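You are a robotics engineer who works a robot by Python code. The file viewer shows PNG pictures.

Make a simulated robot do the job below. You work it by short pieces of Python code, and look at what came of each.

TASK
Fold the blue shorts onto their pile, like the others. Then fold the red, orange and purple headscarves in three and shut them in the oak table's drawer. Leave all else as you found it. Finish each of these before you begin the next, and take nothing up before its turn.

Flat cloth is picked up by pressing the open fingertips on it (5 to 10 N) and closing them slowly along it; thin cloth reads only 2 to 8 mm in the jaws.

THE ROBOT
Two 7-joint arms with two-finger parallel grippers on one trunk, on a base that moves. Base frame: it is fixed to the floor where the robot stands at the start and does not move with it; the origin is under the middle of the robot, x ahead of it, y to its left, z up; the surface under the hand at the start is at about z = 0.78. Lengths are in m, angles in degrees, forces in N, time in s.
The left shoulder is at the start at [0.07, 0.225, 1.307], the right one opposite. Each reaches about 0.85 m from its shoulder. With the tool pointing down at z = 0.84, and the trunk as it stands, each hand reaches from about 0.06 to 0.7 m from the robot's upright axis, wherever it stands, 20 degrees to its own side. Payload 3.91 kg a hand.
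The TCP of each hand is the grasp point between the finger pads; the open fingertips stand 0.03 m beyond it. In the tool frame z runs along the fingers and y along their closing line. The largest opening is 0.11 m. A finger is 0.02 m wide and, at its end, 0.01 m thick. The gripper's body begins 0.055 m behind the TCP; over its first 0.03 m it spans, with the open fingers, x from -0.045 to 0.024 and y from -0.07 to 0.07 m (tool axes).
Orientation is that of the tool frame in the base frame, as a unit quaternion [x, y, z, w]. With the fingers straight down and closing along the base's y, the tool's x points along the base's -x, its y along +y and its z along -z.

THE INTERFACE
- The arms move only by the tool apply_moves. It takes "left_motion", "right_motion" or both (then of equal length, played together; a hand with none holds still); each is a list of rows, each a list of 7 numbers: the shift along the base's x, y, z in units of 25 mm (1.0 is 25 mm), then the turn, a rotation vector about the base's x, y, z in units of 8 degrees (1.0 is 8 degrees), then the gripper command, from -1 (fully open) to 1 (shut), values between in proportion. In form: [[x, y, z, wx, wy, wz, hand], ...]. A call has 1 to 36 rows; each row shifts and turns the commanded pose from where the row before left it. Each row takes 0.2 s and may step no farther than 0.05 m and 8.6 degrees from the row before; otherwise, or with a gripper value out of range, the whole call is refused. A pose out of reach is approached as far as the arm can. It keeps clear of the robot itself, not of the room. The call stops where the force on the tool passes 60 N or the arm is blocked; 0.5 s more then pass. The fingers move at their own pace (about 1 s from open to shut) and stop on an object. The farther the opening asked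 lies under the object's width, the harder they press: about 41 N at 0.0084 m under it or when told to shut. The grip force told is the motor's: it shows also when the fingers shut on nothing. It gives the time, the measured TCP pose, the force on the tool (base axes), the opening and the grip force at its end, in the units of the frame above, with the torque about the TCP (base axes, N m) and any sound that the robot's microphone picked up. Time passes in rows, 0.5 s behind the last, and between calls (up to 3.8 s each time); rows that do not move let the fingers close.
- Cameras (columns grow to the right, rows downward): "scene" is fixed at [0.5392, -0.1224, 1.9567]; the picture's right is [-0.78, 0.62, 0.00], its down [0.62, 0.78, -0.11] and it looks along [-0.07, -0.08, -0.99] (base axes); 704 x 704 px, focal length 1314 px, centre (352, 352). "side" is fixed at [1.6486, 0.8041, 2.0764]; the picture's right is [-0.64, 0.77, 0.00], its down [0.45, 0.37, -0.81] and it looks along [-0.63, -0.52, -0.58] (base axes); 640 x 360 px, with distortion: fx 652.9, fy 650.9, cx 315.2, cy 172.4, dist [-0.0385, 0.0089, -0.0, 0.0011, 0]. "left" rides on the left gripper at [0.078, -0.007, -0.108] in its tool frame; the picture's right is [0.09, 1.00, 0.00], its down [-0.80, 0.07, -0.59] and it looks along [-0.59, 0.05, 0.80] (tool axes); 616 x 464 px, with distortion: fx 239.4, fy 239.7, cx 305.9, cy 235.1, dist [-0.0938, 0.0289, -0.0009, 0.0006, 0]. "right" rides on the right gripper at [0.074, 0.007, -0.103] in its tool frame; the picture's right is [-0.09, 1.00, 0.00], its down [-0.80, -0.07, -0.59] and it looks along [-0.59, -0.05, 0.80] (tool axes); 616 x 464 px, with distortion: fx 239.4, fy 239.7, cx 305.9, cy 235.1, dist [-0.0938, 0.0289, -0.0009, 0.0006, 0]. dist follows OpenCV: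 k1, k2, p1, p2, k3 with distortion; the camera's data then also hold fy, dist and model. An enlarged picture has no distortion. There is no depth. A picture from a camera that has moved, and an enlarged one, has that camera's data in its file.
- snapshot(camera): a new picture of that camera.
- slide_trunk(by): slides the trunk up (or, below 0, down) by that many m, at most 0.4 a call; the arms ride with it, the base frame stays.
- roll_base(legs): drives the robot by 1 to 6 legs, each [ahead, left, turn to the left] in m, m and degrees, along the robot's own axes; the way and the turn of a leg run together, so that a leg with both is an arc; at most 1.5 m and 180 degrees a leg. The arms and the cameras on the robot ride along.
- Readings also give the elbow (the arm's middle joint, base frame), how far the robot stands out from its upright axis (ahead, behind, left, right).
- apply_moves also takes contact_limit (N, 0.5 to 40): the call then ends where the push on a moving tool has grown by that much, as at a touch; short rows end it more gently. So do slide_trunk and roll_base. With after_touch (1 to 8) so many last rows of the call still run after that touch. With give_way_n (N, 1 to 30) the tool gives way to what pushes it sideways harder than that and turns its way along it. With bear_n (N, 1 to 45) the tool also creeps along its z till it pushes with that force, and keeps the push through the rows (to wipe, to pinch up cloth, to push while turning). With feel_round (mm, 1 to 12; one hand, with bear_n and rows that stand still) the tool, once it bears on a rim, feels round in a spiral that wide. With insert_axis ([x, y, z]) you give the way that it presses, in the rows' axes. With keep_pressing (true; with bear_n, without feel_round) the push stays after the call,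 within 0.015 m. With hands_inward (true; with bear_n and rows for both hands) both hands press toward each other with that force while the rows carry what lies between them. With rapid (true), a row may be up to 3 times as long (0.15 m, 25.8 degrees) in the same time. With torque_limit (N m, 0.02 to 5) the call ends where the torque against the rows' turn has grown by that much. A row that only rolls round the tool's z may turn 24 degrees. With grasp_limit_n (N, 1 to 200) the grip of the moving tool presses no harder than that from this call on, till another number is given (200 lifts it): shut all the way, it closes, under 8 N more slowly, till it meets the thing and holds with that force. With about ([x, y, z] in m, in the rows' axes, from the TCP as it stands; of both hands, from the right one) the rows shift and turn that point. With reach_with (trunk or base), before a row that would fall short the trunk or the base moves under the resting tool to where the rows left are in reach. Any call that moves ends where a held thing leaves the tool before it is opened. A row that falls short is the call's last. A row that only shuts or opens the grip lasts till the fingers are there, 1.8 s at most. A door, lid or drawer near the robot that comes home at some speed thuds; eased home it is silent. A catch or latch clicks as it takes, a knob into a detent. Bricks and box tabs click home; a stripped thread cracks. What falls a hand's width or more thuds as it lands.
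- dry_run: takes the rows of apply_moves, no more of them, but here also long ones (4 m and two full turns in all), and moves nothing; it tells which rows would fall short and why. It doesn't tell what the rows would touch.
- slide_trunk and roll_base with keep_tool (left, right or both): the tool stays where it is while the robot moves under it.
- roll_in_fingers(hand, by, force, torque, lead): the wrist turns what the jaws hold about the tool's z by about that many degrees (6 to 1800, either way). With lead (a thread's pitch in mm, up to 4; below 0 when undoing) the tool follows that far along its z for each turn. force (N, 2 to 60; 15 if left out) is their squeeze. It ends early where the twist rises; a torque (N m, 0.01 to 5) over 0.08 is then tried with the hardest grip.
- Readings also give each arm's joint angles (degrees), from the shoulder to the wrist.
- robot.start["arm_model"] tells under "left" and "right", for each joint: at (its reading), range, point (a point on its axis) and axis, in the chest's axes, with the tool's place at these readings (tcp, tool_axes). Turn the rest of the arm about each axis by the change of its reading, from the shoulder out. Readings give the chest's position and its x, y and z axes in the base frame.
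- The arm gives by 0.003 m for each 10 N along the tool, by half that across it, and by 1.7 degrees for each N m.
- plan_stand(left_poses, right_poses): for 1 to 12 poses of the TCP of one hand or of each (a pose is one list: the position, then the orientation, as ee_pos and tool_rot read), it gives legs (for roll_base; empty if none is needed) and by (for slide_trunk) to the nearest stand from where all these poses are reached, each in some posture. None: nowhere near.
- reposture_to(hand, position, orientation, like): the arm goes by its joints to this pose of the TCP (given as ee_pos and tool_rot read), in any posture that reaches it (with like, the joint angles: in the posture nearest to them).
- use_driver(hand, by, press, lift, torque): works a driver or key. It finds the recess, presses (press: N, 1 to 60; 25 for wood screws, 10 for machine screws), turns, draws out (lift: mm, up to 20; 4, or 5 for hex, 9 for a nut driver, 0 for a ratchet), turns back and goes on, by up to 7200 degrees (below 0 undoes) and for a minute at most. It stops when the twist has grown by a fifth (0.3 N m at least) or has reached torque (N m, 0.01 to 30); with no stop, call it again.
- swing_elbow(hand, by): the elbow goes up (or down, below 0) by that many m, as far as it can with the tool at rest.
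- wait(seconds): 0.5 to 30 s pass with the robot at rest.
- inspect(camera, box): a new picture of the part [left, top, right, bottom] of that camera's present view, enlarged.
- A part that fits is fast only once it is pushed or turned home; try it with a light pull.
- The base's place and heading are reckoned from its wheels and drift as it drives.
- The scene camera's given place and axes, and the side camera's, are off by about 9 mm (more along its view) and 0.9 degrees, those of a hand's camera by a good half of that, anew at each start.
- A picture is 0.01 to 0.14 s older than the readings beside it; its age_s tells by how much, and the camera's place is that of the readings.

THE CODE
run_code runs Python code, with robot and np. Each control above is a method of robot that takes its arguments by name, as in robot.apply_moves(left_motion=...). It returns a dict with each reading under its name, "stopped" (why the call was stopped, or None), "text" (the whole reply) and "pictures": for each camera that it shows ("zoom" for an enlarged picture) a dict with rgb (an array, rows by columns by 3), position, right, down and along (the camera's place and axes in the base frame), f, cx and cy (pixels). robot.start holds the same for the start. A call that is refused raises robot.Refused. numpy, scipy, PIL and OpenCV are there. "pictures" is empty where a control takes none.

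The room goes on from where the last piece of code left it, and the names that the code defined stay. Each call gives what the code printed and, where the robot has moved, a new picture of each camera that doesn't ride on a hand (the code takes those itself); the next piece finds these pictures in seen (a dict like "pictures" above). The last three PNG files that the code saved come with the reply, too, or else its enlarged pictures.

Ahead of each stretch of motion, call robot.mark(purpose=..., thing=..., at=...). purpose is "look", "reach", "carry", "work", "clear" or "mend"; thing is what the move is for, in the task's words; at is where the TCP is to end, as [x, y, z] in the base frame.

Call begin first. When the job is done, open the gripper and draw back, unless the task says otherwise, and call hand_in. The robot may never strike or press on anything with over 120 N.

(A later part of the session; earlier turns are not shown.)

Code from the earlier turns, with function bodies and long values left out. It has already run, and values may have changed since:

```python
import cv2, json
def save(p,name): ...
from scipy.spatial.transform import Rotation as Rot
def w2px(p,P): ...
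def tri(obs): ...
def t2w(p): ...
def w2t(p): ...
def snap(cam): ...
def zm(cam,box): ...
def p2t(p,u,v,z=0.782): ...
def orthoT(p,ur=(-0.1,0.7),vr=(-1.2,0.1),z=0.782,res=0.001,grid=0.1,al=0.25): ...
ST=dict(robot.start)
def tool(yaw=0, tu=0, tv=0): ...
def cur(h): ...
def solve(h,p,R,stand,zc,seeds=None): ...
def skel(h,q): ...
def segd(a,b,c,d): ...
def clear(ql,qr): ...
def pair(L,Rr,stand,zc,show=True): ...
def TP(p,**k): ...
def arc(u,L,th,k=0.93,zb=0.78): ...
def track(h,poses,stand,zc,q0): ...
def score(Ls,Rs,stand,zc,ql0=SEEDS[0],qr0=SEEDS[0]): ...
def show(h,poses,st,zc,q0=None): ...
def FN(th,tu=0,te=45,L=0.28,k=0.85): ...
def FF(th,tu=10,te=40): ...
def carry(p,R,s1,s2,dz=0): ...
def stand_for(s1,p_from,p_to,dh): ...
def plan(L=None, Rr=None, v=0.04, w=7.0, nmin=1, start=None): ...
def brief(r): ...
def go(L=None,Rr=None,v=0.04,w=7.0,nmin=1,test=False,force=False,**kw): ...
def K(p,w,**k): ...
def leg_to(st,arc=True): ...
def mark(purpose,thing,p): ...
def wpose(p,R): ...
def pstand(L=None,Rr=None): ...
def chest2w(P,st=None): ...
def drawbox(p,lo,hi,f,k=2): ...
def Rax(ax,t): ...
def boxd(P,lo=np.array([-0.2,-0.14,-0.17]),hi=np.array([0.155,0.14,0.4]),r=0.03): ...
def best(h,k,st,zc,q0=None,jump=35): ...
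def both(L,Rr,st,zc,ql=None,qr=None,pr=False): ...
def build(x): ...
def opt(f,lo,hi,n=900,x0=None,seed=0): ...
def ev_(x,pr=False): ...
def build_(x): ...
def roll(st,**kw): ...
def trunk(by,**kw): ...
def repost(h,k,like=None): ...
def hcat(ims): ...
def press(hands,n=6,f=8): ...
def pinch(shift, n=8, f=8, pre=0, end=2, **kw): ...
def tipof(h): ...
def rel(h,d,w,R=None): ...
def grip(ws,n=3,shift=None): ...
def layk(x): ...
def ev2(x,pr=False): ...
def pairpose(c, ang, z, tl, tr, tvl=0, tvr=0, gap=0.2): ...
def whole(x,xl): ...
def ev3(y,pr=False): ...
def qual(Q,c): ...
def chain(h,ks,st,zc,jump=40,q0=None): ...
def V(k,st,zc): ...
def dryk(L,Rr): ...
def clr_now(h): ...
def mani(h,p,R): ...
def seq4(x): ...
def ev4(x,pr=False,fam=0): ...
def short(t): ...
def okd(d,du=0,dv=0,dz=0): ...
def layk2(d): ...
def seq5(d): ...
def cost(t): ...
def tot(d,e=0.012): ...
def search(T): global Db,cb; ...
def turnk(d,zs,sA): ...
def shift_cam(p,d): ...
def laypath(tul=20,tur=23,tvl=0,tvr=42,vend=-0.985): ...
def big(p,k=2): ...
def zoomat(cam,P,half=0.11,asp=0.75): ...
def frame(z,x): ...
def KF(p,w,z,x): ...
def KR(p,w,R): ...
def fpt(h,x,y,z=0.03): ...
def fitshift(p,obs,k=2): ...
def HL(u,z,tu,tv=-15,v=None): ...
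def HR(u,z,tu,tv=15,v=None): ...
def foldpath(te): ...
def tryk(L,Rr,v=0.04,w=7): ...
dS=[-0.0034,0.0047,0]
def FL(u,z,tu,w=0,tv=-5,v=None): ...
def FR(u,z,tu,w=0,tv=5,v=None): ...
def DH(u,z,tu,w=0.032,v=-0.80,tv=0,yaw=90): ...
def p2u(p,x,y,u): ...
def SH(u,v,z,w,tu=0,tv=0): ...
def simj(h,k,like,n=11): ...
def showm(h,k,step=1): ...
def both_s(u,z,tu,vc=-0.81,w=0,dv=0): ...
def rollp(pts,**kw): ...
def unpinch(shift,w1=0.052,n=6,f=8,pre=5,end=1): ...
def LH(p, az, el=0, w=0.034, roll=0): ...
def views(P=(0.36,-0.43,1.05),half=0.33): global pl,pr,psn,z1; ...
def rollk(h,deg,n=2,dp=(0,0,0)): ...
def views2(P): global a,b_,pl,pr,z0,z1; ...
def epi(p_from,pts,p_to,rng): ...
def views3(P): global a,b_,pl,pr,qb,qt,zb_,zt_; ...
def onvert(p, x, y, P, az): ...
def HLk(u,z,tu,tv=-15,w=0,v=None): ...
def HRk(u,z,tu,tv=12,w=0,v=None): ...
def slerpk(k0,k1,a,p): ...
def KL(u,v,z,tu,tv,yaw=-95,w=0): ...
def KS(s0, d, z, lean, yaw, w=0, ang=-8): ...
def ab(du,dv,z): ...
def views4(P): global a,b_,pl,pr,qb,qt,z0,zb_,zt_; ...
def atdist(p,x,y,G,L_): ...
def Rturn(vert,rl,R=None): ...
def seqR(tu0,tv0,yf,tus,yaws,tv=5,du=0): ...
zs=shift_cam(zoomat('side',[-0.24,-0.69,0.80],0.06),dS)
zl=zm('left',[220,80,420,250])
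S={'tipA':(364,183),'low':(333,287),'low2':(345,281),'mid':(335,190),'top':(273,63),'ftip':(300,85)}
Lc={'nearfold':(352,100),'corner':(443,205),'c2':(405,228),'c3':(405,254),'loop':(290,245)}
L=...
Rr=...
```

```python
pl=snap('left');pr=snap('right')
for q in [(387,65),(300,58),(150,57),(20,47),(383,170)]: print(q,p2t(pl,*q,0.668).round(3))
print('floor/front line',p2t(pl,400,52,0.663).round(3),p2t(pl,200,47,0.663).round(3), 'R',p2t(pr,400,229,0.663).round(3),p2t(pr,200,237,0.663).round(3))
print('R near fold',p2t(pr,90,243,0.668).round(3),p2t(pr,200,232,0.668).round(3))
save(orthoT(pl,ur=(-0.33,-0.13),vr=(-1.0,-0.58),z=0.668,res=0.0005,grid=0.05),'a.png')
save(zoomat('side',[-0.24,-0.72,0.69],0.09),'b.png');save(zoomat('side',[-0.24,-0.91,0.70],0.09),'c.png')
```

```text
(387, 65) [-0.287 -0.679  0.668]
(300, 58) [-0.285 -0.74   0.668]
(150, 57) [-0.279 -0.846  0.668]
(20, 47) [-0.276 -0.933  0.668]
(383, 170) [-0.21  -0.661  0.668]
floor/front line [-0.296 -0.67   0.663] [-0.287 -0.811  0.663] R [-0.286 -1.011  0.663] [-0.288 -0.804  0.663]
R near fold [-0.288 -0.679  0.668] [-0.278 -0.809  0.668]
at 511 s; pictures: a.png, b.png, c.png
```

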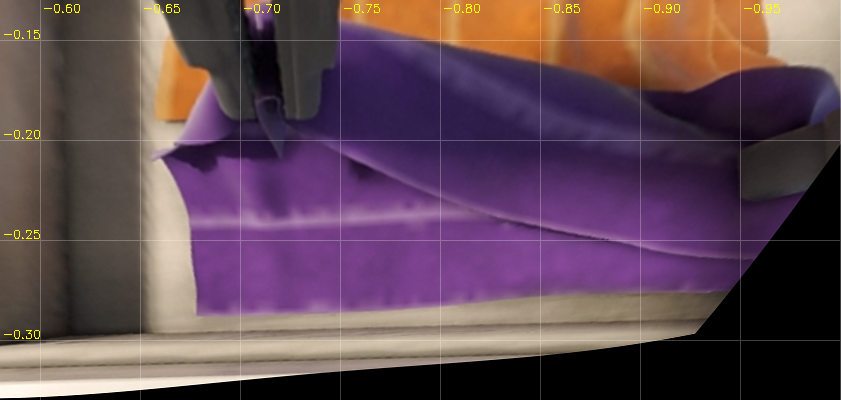

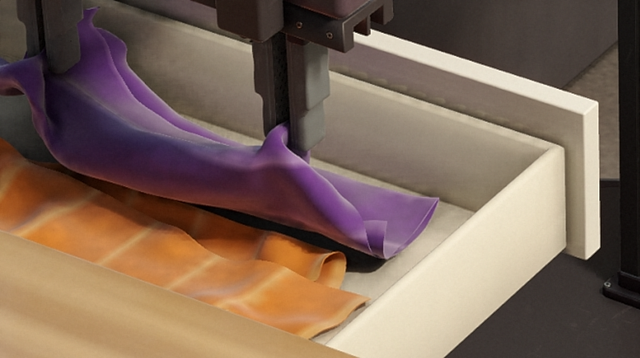

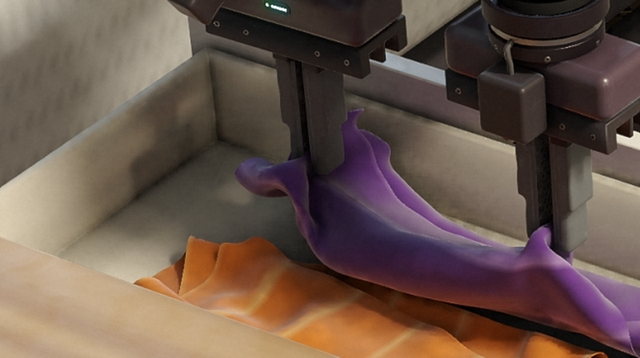

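```python
L=[KL(-0.210,-0.722,0.720,0,0,yaw=0,w=0),KL(-0.224,-0.723,0.700,0,0,yaw=0,w=0),KL(-0.240,-0.724,0.684,0,0,yaw=0,w=0),KL(-0.244,-0.724,0.672,0,0,yaw=0,w=0)]
Rr=[KL(-0.232,-0.917,0.700,0,0,yaw=-177,w=0),KL(-0.233,-0.920,0.687,0,0,yaw=-177,w=0),KL(-0.234,-0.923,0.678,0,0,yaw=-177,w=0),KL(-0.234,-0.924,0.672,0,0,yaw=-177,w=0)]
r=go(L,Rr,v=0.010)
save(snap('left'),'a.png');save(snap('right'),'b.png')
save(zoomat('side',[-0.24,-0.80,0.69],0.18),'c.png')
```

```text
t 513.8 stopped: None
  left tip [-0.2448 -0.724   0.6723] z [-0.   -0.01 -1.  ] y [-0.    1.   -0.01] F [3.3, -0.7, 3.1] w 0.0083 gf 38.7 q [69.2, 12.4, -113.3, 69.2, -56.9, -9.5, 148.1]
  right tip [-0.2342 -0.9241  0.6726] z [ 0.  0. -1.] y [ 0.05 -1.   -0.  ] F [1.4, 1.8, 0.1] w 0.0031 gf 18.6 q [7.7, -7.4, -14.2, 76.2, 48.1, -83.0, 144.5]
  base [-0.701 -0.78   0.025] chest z 1.2365
   left joints allow a turn about the tool's z of : [340.0, -180.0]
   right joints allow a turn about the tool's z of : [10.0, -360.0]
at 514 s; pictures: scene, side, a.png, b.png, c.png
```

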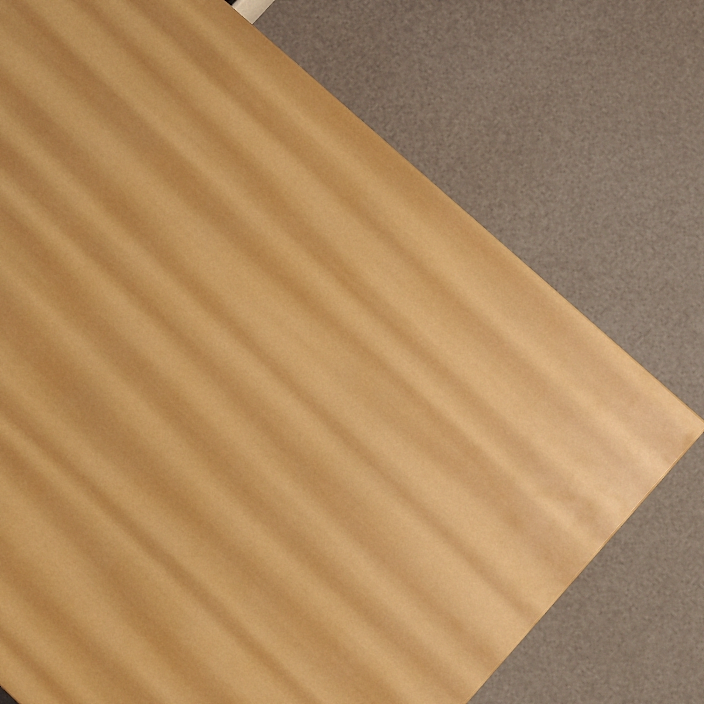

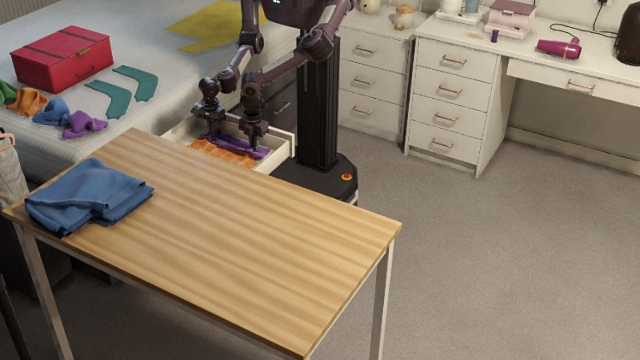

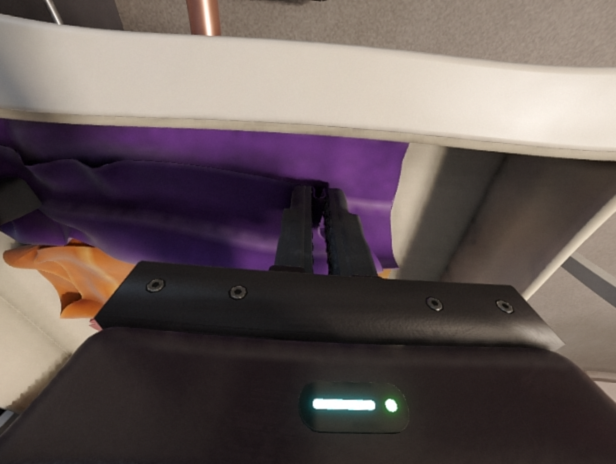

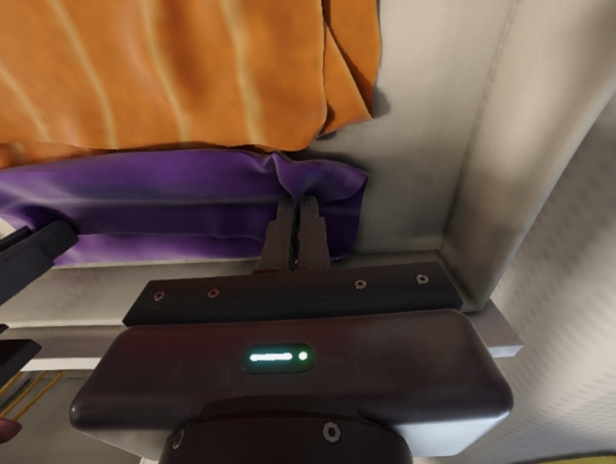

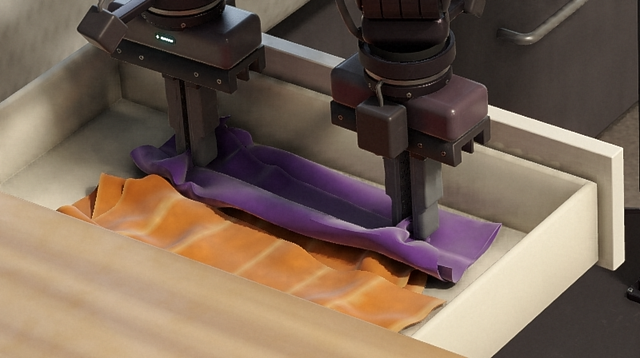

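```python
mark('clear','purple headscarf',[-0.245,-0.70,0.695])
r=unpinch({'left':[0,0.025,0],'right':[0.001,-0.024,0]},w1=0.056,n=7,f=10,pre=6)
save(snap('left'),'a.png');save(snap('right'),'b.png')
save(zoomat('side',[-0.24,-0.80,0.69],0.18),'c.png')
```

```text
t 517.4 stopped: None
  left tip [-0.2448 -0.6989  0.6683] z [-0. -0. -1.] y [-0.  1. -0.] F [1.9, -1.5, 1.4] w 0.0559 gf 0.2 q [69.0, 16.2, -113.4, 71.3, -55.9, -10.3, 146.0]
  right tip [-0.2335 -0.9492  0.6661] z [-0. -0. -1.] y [ 0.05 -1.    0.  ] F [0.5, 0.0, -1.2] w 0.0562 gf 0.0 q [7.5, -7.1, -10.2, 76.0, 46.5, -82.1, 142.1]
  base [-0.701 -0.78   0.025] chest z 1.2364
   left joints allow a turn about the tool's z of : [340.0, -190.0]
   right joints allow a turn about the tool's z of : [10.0, -360.0]
at 517 s; pictures: scene, side, a.png, b.png, c.png
```

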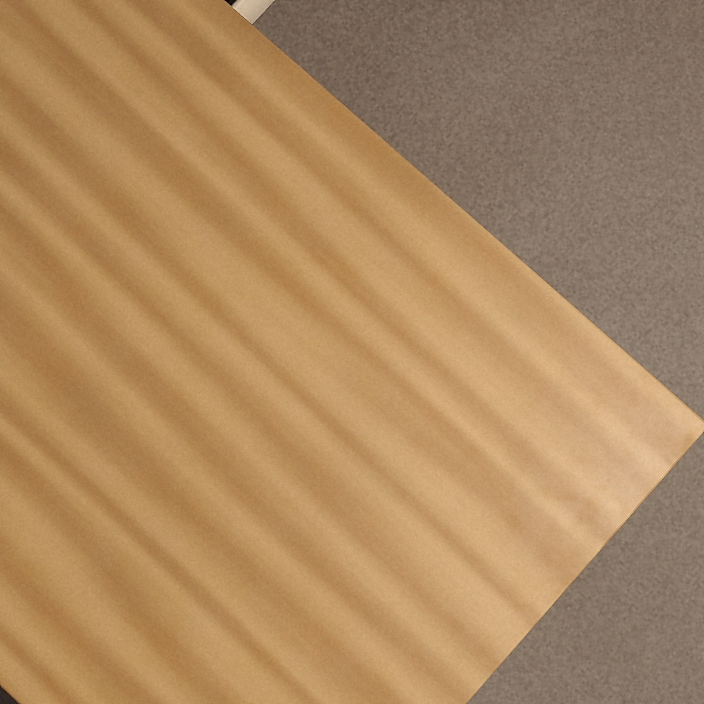

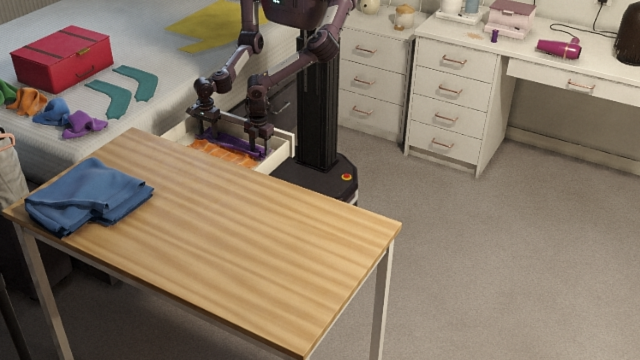

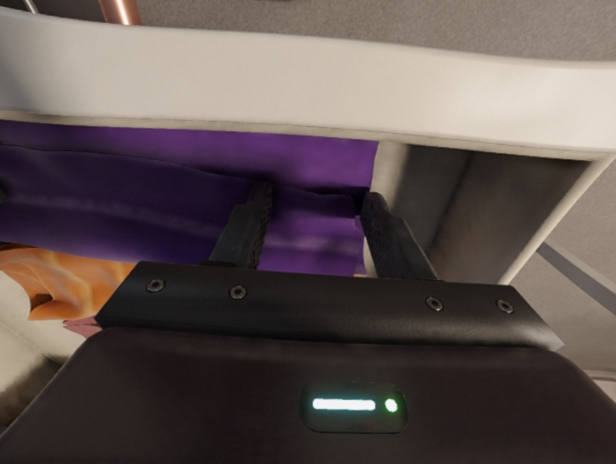

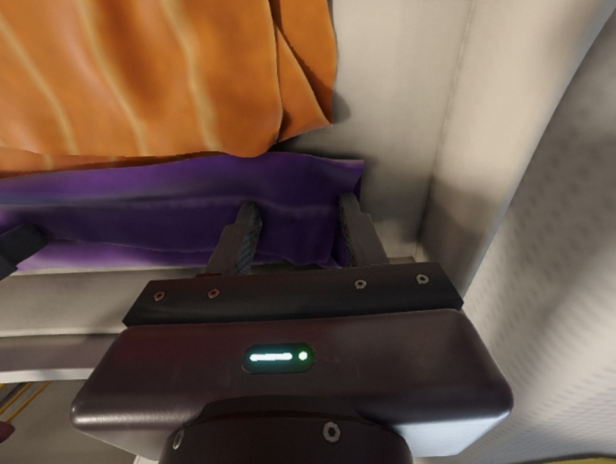

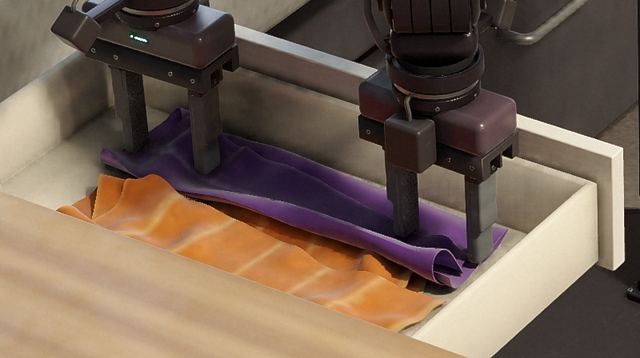

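```python
mark('clear','purple headscarf',[-0.245,-0.70,0.82])
L=[KL(-0.2448,-0.699,0.70,0,0,yaw=0,w=0.056),KL(-0.245,-0.699,0.79,0,0,yaw=0,w=0.056)]
Rr=[KL(-0.2335,-0.949,0.70,0,0,yaw=-177,w=0.056),KL(-0.24,-0.935,0.79,0,0,yaw=-172,w=0.05)]
r=go(L,Rr,v=0.025)
pl=snap('left');pr=snap('right')
save(np.vstack([orthoT(pl,ur=(-0.33,0.03),vr=(-1.06,-0.58),z=0.67,res=0.0007,grid=0.05),orthoT(pr,ur=(-0.33,0.03),vr=(-1.06,-0.58),z=0.67,res=0.0007,grid=0.05)]),'a.png')
save(zoomat('side',[-0.22,-0.80,0.69],0.2),'b.png')
```

```text
t 519.4 stopped: None
  left tip [-0.245  -0.6986  0.7899] z [-0.01  0.   -1.  ] y [-0.  1.  0.] F [2.4, -0.3, 1.0] w 0.0559 gf 0.1 q [80.7, 23.6, -105.9, 89.3, -70.5, -8.2, 155.4]
  right tip [-0.2401 -0.9345  0.7896] z [-0.  0. -1.] y [ 0.14 -0.99 -0.  ] F [0.9, 1.0, -1.8] w 0.0502 gf 0.1 q [12.2, 10.9, -30.7, 96.7, 53.6, -109.3, 149.1]
  base [-0.701 -0.78   0.025] chest z 1.2349
   left joints allow a turn about the tool's z of : [350.0, -20.0]
   right joints allow a turn about the tool's z of : [30.0, -160.0]
at 519 s; pictures: scene, side, a.png, b.png
```

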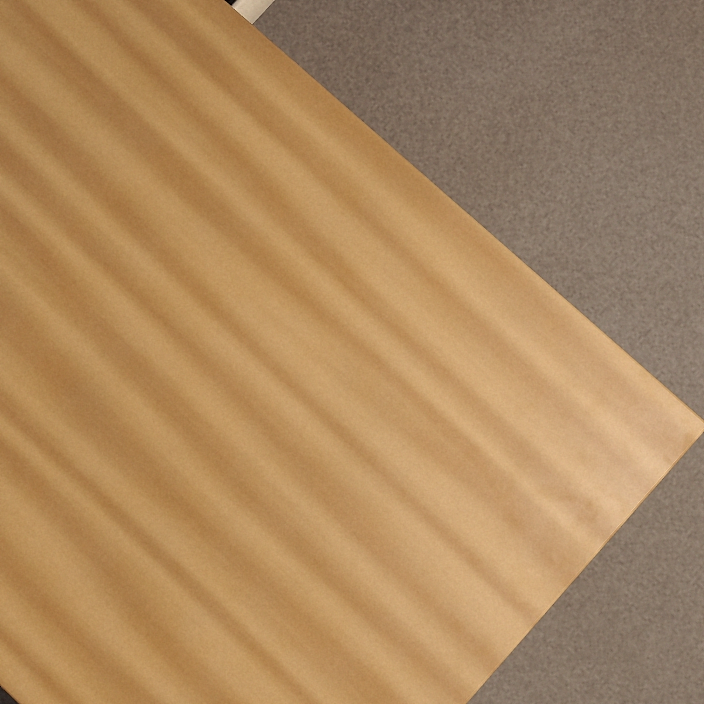

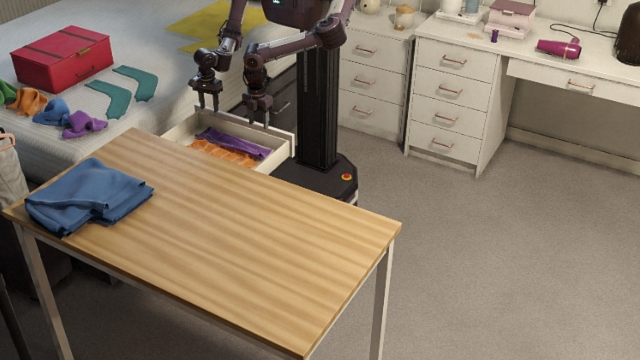

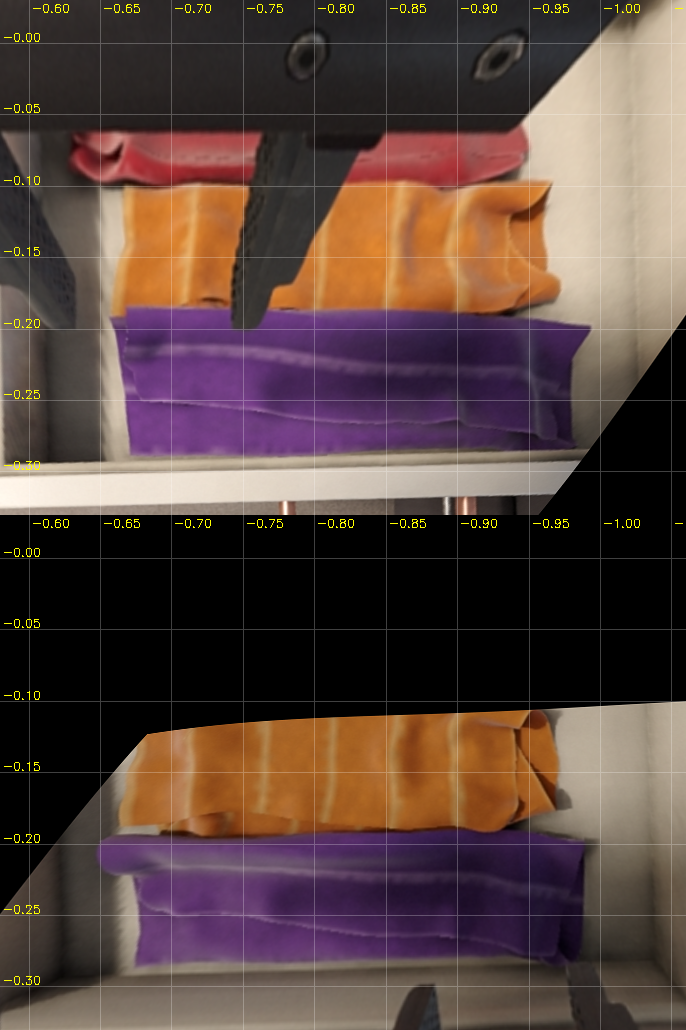

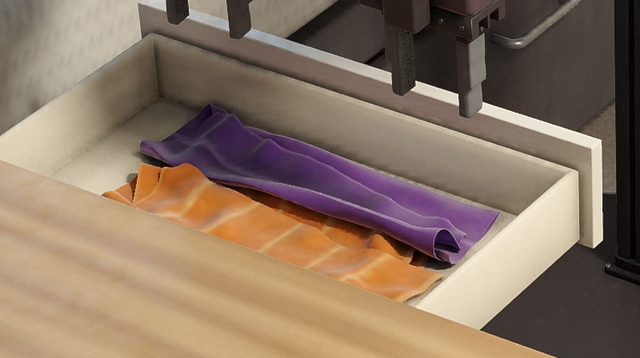

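```python
z1=shift_cam(zoomat('side',[-0.22,-0.69,0.68],0.07),dS);save(z1,'a.png')
z2=zm('left',[180,110,400,275]);save(z2,'b.png')
for yw,tu0,tu1,v in [(-90,65,65,-0.82),(-90,50,60,-0.82),(-90,40,60,-0.84),(-90,50,50,-0.85)]:
    d=np.array([np.sin(np.radians(tu0)),-np.cos(np.radians(tu0))])*0.009
    d1=np.array([np.sin(np.radians(tu1)),-np.cos(np.radians(tu1))])*0.009
    Rr=[KL(-0.31,-0.90,0.80,tu0*0.5,0,yaw=-140,w=0.04),DH(-0.350-3*d[0],0.701-3*d[1]+0.01,tu0,v=v,yaw=yw),DH(-0.350+d[0],0.701+d[1],tu0,v=v,yaw=yw),DH(-0.19+d[0],0.701+d[1],(tu0+tu1)/2,v=v,yaw=yw),DH(-0.026+d1[0],0.701+d1[1],tu1,v=v,yaw=yw)]
    print(yw,tu0,tu1,v,dryk(None,Rr))
```

```text
-90 65 65 -0.82 every row is in reach
-90 50 60 -0.82 every row is in reach
-90 40 60 -0.84 every row is in reach
-90 50 50 -0.85 every row is in reach
at 519 s; pictures: scene, side, a.png, b.png
```

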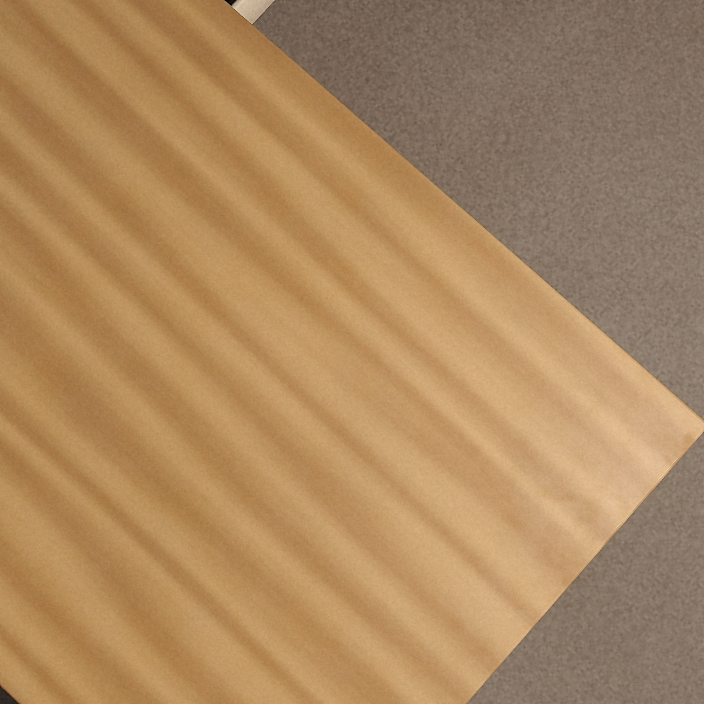

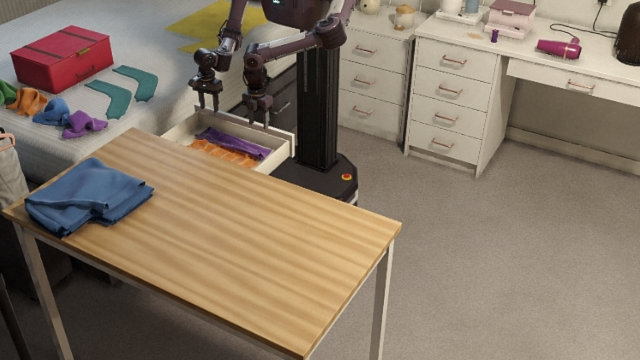

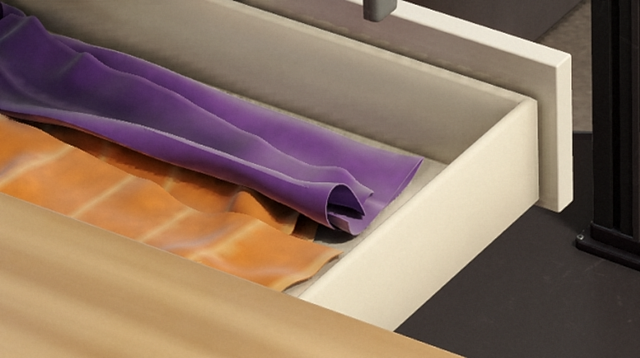

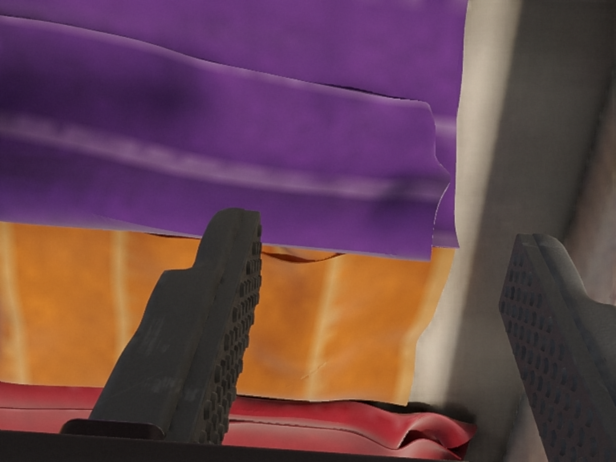

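```python
mark('reach','drawer',[-0.376,-0.82,0.716])
L=[KL(-0.27,-0.66,0.84,0,0,yaw=-8,w=0.07),KL(-0.31,-0.59,0.89,0,0,yaw=-20,w=0.085),KL(-0.33,-0.56,0.90,0,0,yaw=-25,w=0.09)]
Rr=[KL(-0.325,-0.89,0.795,24,0,yaw=-140,w=0.04),KL(-0.385,-0.835,0.750,52,0,yaw=-100,w=0.032),DH(-0.378,0.7175,60,w=0.032,v=-0.82,yaw=-90)]
r=go(L,Rr,v=0.035,w=7.5)
pr=snap('right');save(pr,'a.png');save(snap('left'),'b.png')
```

```text
rows 16 DRY: right hand would fall short: row 11, 12, 13, 14, 15, 16 (row 11: joint 5, 7 at its end (1 is at the shoulder); short by 0.015 m and 6.0 degrees; another posture of the arm reaches the last pose; with reach_with the robot looks for a place from which the rows are in reach)
at 519 s; pictures: scene, side, a.png, b.png
```

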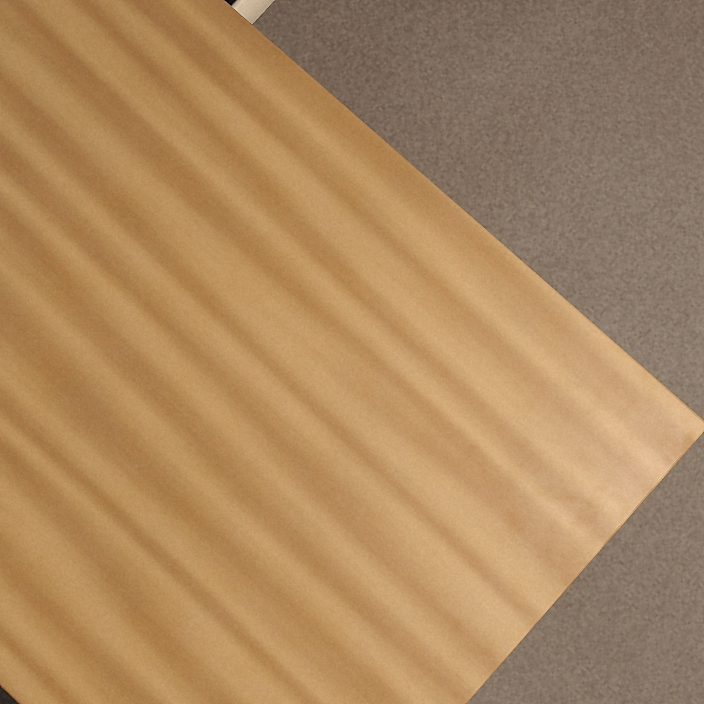

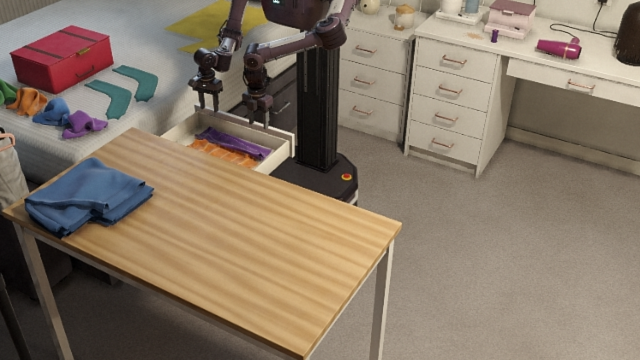

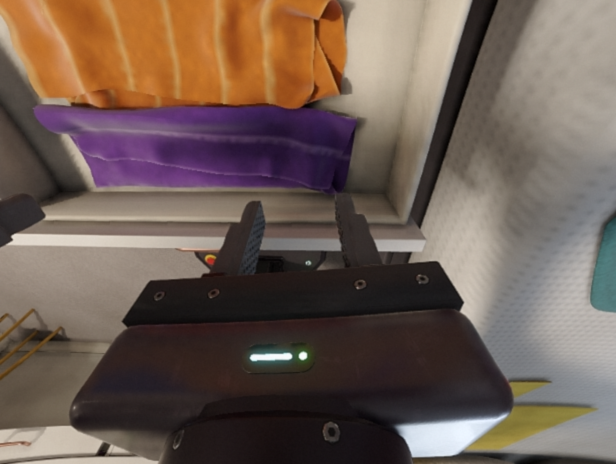

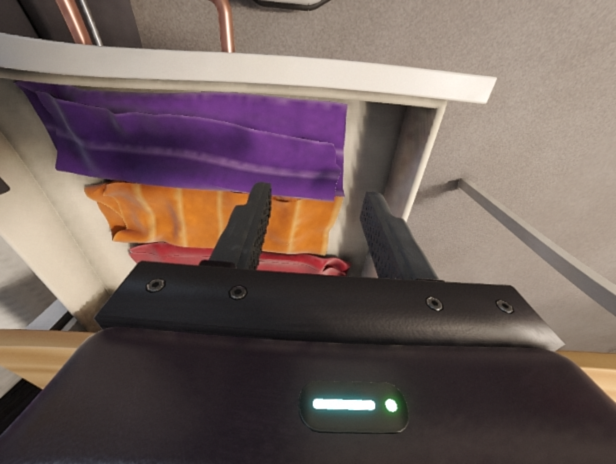

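```python
def hk(u,tu,back=0.0,v=-0.82,w=0.032,yaw=-90,tv=0,z=0.701):
    d=np.array([np.sin(np.radians(tu)),-np.cos(np.radians(tu))]);e=0.008-back
    return DH(u+e*d[0],z+e*d[1],tu,w=w,v=v,yaw=yaw,tv=tv)
for tu0,tu1,v,y1,l1 in [(60,60,-0.82,-105,15),(50,55,-0.82,-105,15),(45,55,-0.82,-110,15),(40,55,-0.82,-110,15),(50,50,-0.845,-110,15),(60,60,-0.845,-110,15),(50,50,-0.845,-130,20)]:
    Rr=[KL(-0.31,-0.895,0.79,l1,0,yaw=y1,w=0.04),KL(-0.372,v-0.015,0.757,tu0-8,0,yaw=-92,w=0.032),hk(-0.350,tu0,0.04,v),hk(-0.350,tu0,0,v),hk(-0.19,(tu0+tu1)/2,0,v),hk(-0.026,tu1,0,v)]
    out=plan(None,Rr,0.045,8);print(tu0,tu1,v,y1,l1,len(out['right']),tryk(None,Rr,0.045,8))
```

```text
60 60 -0.82 -105 15 26 right hand would fall short: row 15, 16 (row 15: joint 3, 7 at its end (1 is at the shoulder); short by 0.02 m and 7.0 degrees; another posture of the arm reaches the last pose; with reach_with the robot looks for a place from which the rows are in reach)
50 55 -0.82 -105 15 25 right hand would fall short: row 15 (row 15: joint 3, 7 at its end (1 is at the shoulder); short by 0.014 m and 3.0 degrees; another posture of the arm reaches the last pose; with reach_with the robot looks for a place from which the rows are in reach)
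45 55 -0.82 -110 15 24 every row is in reach
40 55 -0.82 -110 15 23 every row is in reach
50 50 -0.845 -110 15 24 every row is in reach
60 60 -0.845 -110 15 25 every row is in reach
50 50 -0.845 -130 20 24 right hand would fall short: row 14 (row 14: joint 3, 5 at its end (1 is at the shoulder); short by 0.029 m and 6.0 degrees; another posture of the arm reaches the last pose; with reach_with the robot looks for a place from which the rows are in reach)
at 519 s; pictures: scene, side
```

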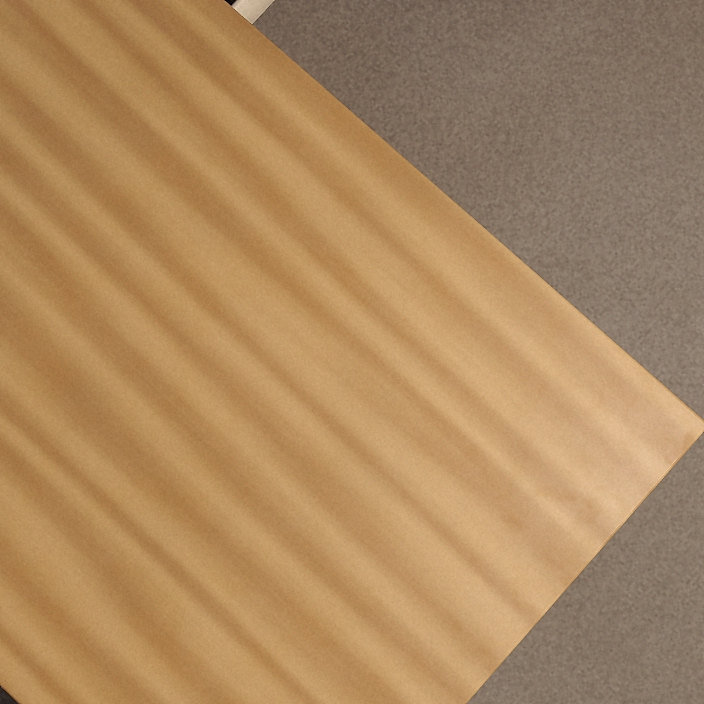

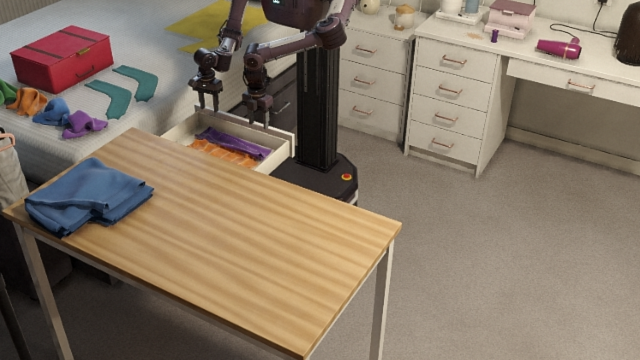

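```python
tu0=47;vh=-0.835
R3=[KL(-0.31,-0.895,0.79,14,0,yaw=-108,w=0.04),KL(-0.368,vh-0.012,0.760,tu0-8,0,yaw=-92,w=0.03),hk(-0.350,tu0,0.035,vh,w=0.03)]
t=tryk(None,R3+[hk(-0.350,tu0,0,vh),hk(-0.19,tu0,0,vh),hk(-0.026,tu0,0,vh)],0.04,7.5);print(t)
if 'every row' in t:
    mark('reach','drawer',R3[-1][0])
    L=[KL(-0.29,-0.63,0.86,0,0,yaw=-12,w=0.07),KL(-0.32,-0.575,0.895,0,0,yaw=-22,w=0.085),KL(-0.33,-0.56,0.90,0,0,yaw=-25,w=0.09)]
    r=go(L,R3,v=0.035,w=7)
    pr=snap('right');save(pr,'a.png');save(snap('left'),'b.png')
```

```text
every row is in reach
rows 18 DRY: right hand would fall short: row 18 (row 18: joint 3, 5 at its end (1 is at the shoulder); short by 0.008 m and 2.0 degrees; another posture of the arm reaches the last pose; with reach_with the robot looks for a place from which the rows are in reach)
at 519 s; pictures: scene, side, a.png, b.png
```

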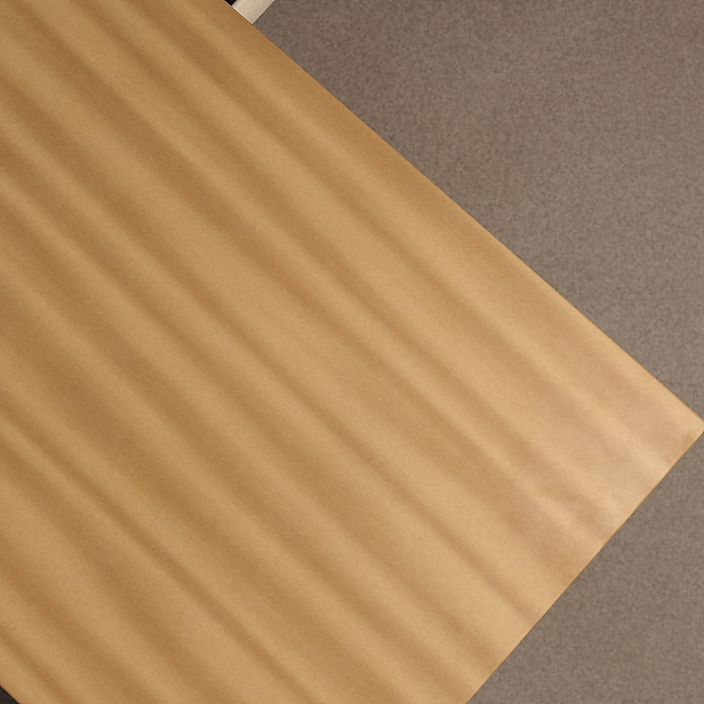

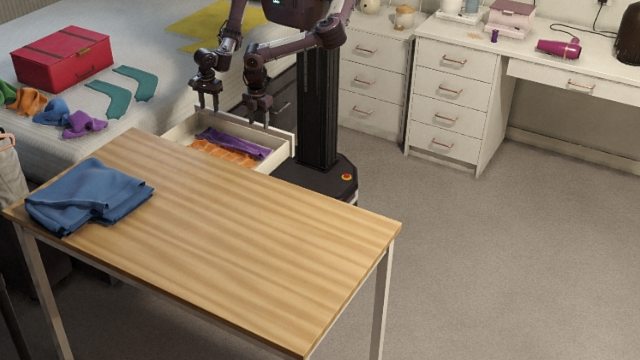

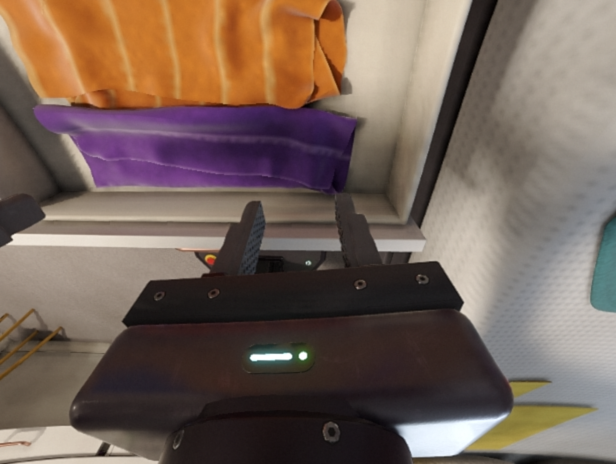

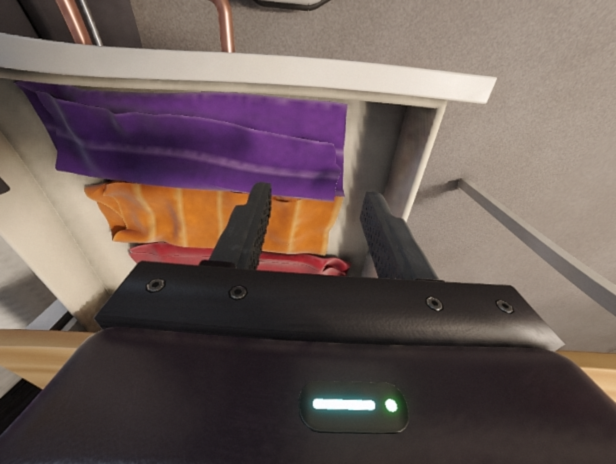

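```python
def hk2(u,tu,sw,back=0.0,v=-0.83,w=0.03,z=0.701):
    R=tool(yaw=-90,tu=tu);R=Rot.from_rotvec(np.radians(sw)*R[:,1]).as_matrix()@R
    p=np.array([u,v,z])+(0.008-back)*R[:,2]
    return (p-0.03*R[:,2],R,w)
print(hk2(-0.35,47,20)[1][:,2].round(2),hk2(-0.35,47,-20)[1][:,2].round(2))
sg=1 if hk2(-0.35,47,20)[1][1,2]>0 else -1
L=[KL(-0.29,-0.63,0.86,0,0,yaw=-12,w=0.07),KL(-0.32,-0.575,0.895,0,0,yaw=-22,w=0.085),KL(-0.33,-0.56,0.90,0,0,yaw=-25,w=0.09)]
for tu0,sw in [(47,20),(47,30),(55,25),(35,20),(30,0)]:
    R3=[KL(-0.31,-0.905,0.79,14,sw*0.4,yaw=-112,w=0.04),hk2(-0.340,tu0-8,sg*sw,0.052,z=0.725),hk2(-0.350,tu0,sg*sw,0.035)]
    a=tryk(L,R3,0.035,7)
    b=tryk(None,R3+[hk2(-0.35,tu0,sg*sw,0),hk2(-0.19,max(tu0,40),sg*sw,0),hk2(-0.026,max(47,tu0),sg*sw,0)],0.03,7)
    c=tryk(None,R3[:2]+[hk2(-0.350,tu0,sg*sw,0.07)],0.02,4)
    print(tu0,sw,'|',a[:110],'|',b[:110],'|',c[:110])
```

```text
[ 0.69  0.34 -0.64] [ 0.69 -0.34 -0.64]
47 20 | every row is in reach | every row is in reach | every row is in reach
47 30 | right hand would fall short: row 11, 12, 13, 14, 15, 16, 17, 18, 19 (row 11: the arm would meet the robot's bo | right hand would fall short: row 11, 12, 13, 14, 15, 16, 17, 18, 19, 20, 22, 23, 24, 25, 26, 27, 28, 29, 30, 3 | right hand would fall short: row 19, 20, 21, 22, 23, 24, 25, 26, 27, 28, 29, 30, 31, 32 (row 19: the arm would
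55 25 | every row is in reach | every row is in reach | every row is in reach
35 20 | every row is in reach | every row is in reach | every row is in reach
30 0 | every row is in reach | every row is in reach | every row is in reach
at 519 s; pictures: scene, side
```

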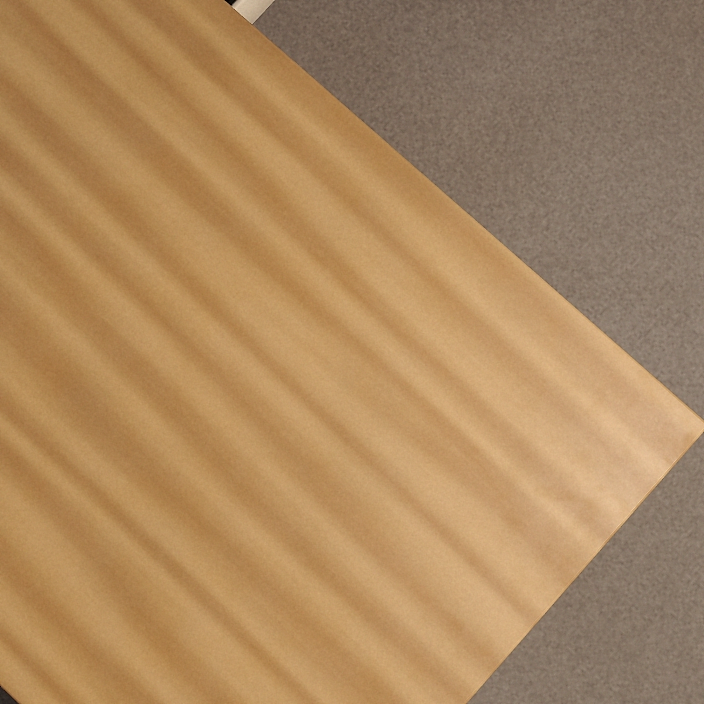

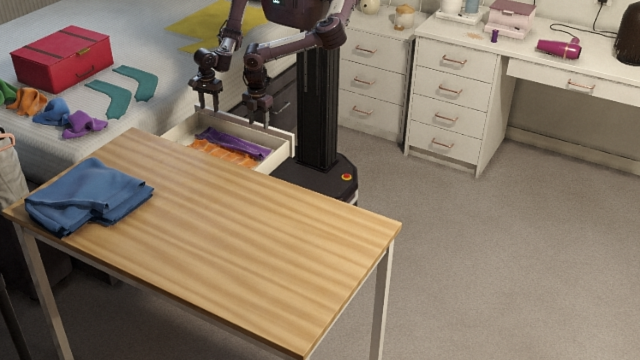

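```python
tu0=47;sw=17
R3=[KL(-0.31,-0.905,0.79,14,sw*0.4,yaw=-112,w=0.04),hk2(-0.340,tu0-8,sw,0.052,z=0.725),hk2(-0.350,tu0,sw,0.035)]
t=tryk(None,R3+[hk2(-0.35,tu0,sw,0),hk2(-0.19,tu0,sw,0),hk2(-0.026,tu0,sw,0)],0.03,7);print(t)
if 'every row' in t:
    mark('reach','drawer',R3[-1][0])
    r=go(L,R3,v=0.035,w=7)
    pr=snap('right');save(pr,'a.png');save(snap('left'),'b.png')
```

```text
every row is in reach
t 524.4 stopped: None
  left tip [-0.3296 -0.5596  0.9   ] z [ 0. -0. -1.] y [ 0.43  0.9  -0.  ] F [3.4, -0.7, 0.9] w 0.091 gf 0.1 q [104.2, 57.0, -115.0, 125.3, -74.7, -1.4, 131.0]
  right tip [-0.3684 -0.8377  0.7192] z [ 0.7   0.29 -0.66] y [0.69 0.   0.73] F [-1.3, 0.8, -0.6] w 0.0302 gf 0.1 q [-46.7, -1.1, -16.0, 113.1, -1.1, -20.0, 88.4]
  base [-0.701 -0.78   0.025] chest z 1.2347
   left joints allow a turn about the tool's z of : [310.0, -40.0]
   right joints allow a turn about the tool's z of : [20.0, -310.0]
at 524 s; pictures: scene, side, a.png, b.png
```

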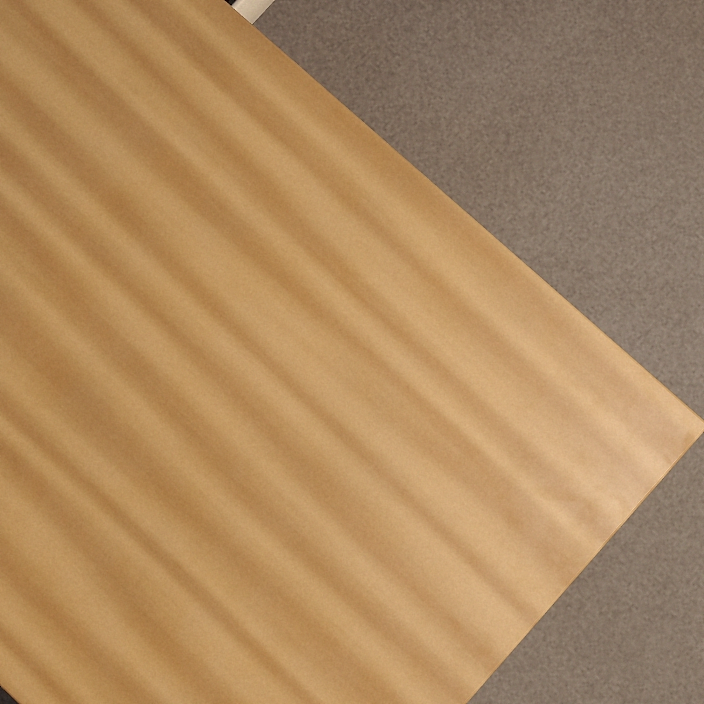

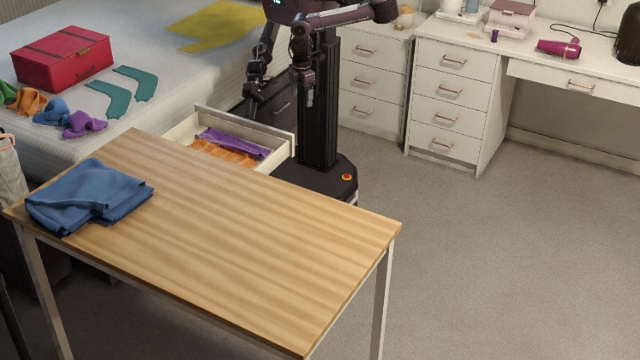

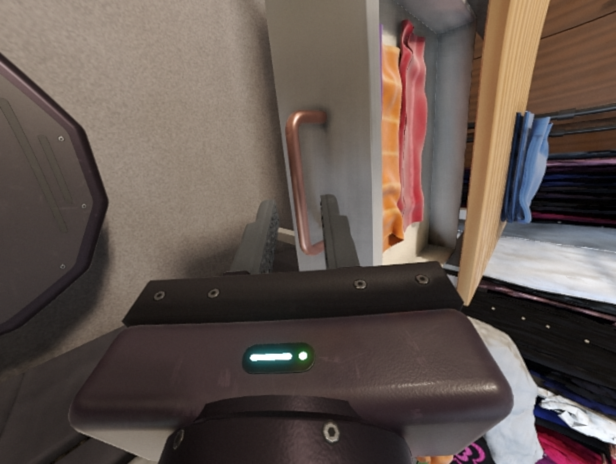

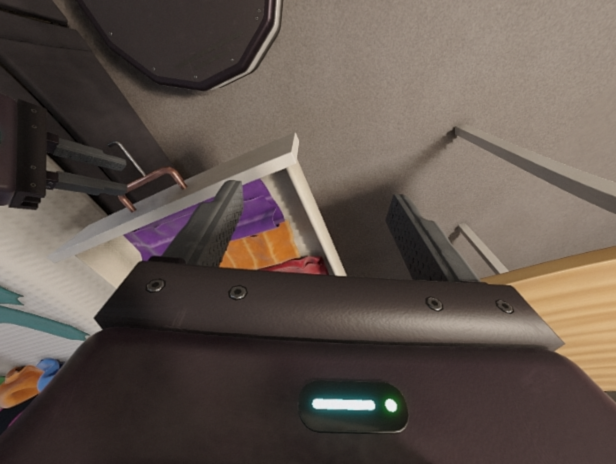

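```python
zr=zm('right',[220,90,400,270]);zl=zm('left',[90,140,210,230])
im=zr['rgb'].copy();im2=zl['rgb'].copy()
for vv in np.arange(-0.87,-0.769,0.02):
    for p_,i_ in((zr,im),(zl,im2)):
        q=w2px(p_,t2w([-0.350,vv,0.701]));cv2.circle(i_,(int(q[0]),int(q[1])),3,(0,255,0),-1)
save(im,'a.png');save(im2,'b.png')
```

```text
at 524 s; pictures: a.png, b.png
```

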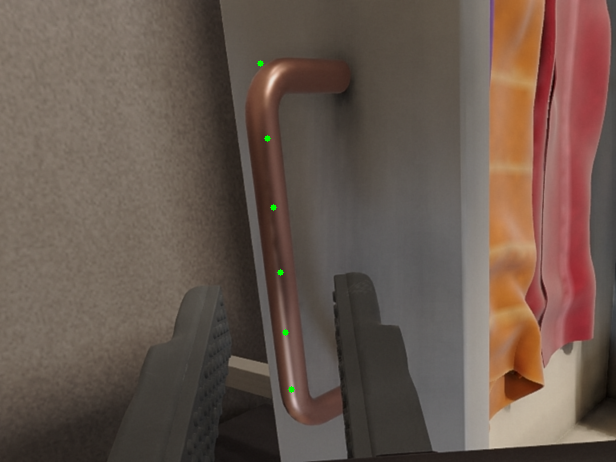

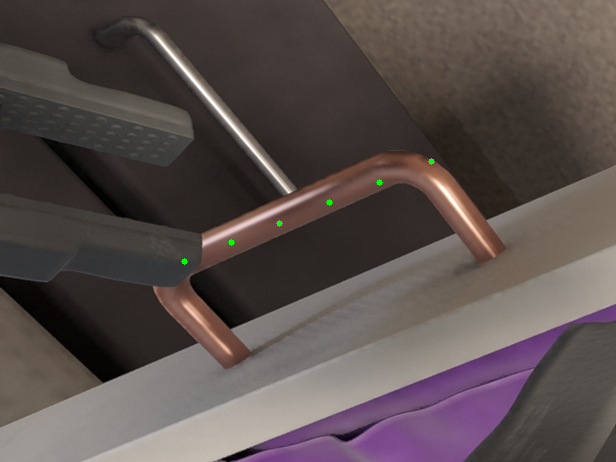

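```python
k=hk2(-0.350,tu0,sw,-0.001,w=0.028)
mark('reach','drawer',k[0])
r=go(None,[k],v=0.012,nmin=4)
r=grip({'right':0.0},n=3)
if r['stopped'] is None and 0.005<ST['right_width']<0.013:
    p,R=cur('right');print(tipof('right'))
    tgt=p+np.array([0.292,0.002,0])
    mark('work','drawer',p+np.array([0.324,0.002,0]))
    r=go(None,[(tgt,R,0.0)],v=0.019,give_way_n=10)
    save(snap('right'),'a.png');save(snap('left'),'b.png')
```

```text
t 526.0 stopped: None
  left tip [-0.3297 -0.5595  0.9   ] z [ 0. -0. -1.] y [ 0.43  0.9  -0.  ] F [3.2, -0.6, 1.0] w 0.091 gf 0.0 q [104.2, 57.0, -115.0, 125.4, -74.7, -1.4, 131.0]
  right tip [-0.3434 -0.8279  0.6943] z [ 0.7   0.3  -0.65] y [0.68 0.   0.73] F [0.7, 1.0, 1.1] w 0.027 gf 0.0 q [-40.2, -2.8, -15.6, 105.6, -1.5, -19.0, 88.6]
  base [-0.701 -0.78   0.025] chest z 1.2347
   right joints allow a turn about the tool's z of : [10.0, -350.0]
t 527.4 stopped: None
  left tip [-0.3295 -0.5597  0.8999] z [ 0. -0. -1.] y [ 0.43  0.9  -0.  ] F [3.2, -0.6, 0.9] w 0.091 gf 0.0 q [104.2, 57.0, -115.0, 125.4, -74.7, -1.4, 131.0]
  right tip [-0.3431 -0.8279  0.6952] z [ 0.7   0.29 -0.65] y [0.68 0.02 0.74] F [3.0, -1.0, 3.9] w 0.0096 gf 40.8 q [-40.3, -2.6, -15.9, 105.8, -1.1, -18.9, 87.7]
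  base [-0.701 -0.78   0.025] chest z 1.2347
   left_mean force : [3.2, -0.62, 0.92]
   right_mean force : [1.67, 0.35, 2.51]
   right joints allow a turn about the tool's z of : [10.0, -350.0]
[-0.3430785  -0.82786547  0.69515513]
t 531.4 stopped: None
  left tip [-0.3297 -0.559   0.8999] z [ 0. -0. -1.] y [ 0.43  0.9  -0.  ] F [1.9, -1.3, 2.2] w 0.091 gf 0.0 q [104.3, 57.0, -115.0, 125.7, -74.8, -1.4, 131.3]
  right tip [-0.0522 -0.8204  0.6953] z [ 0.7   0.3  -0.65] y [0.68 0.02 0.74] F [-3.3, 7.2, 1.6] w 0.0096 gf 40.9 q [13.3, -9.3, -4.8, 60.5, -7.9, -26.8, 91.7]
  base [-0.701 -0.78   0.025] chest z 1.2346
   right joints allow a turn about the tool's z of : [0.0, -360.0]
at 531 s; pictures: scene, side, a.png, b.png
```

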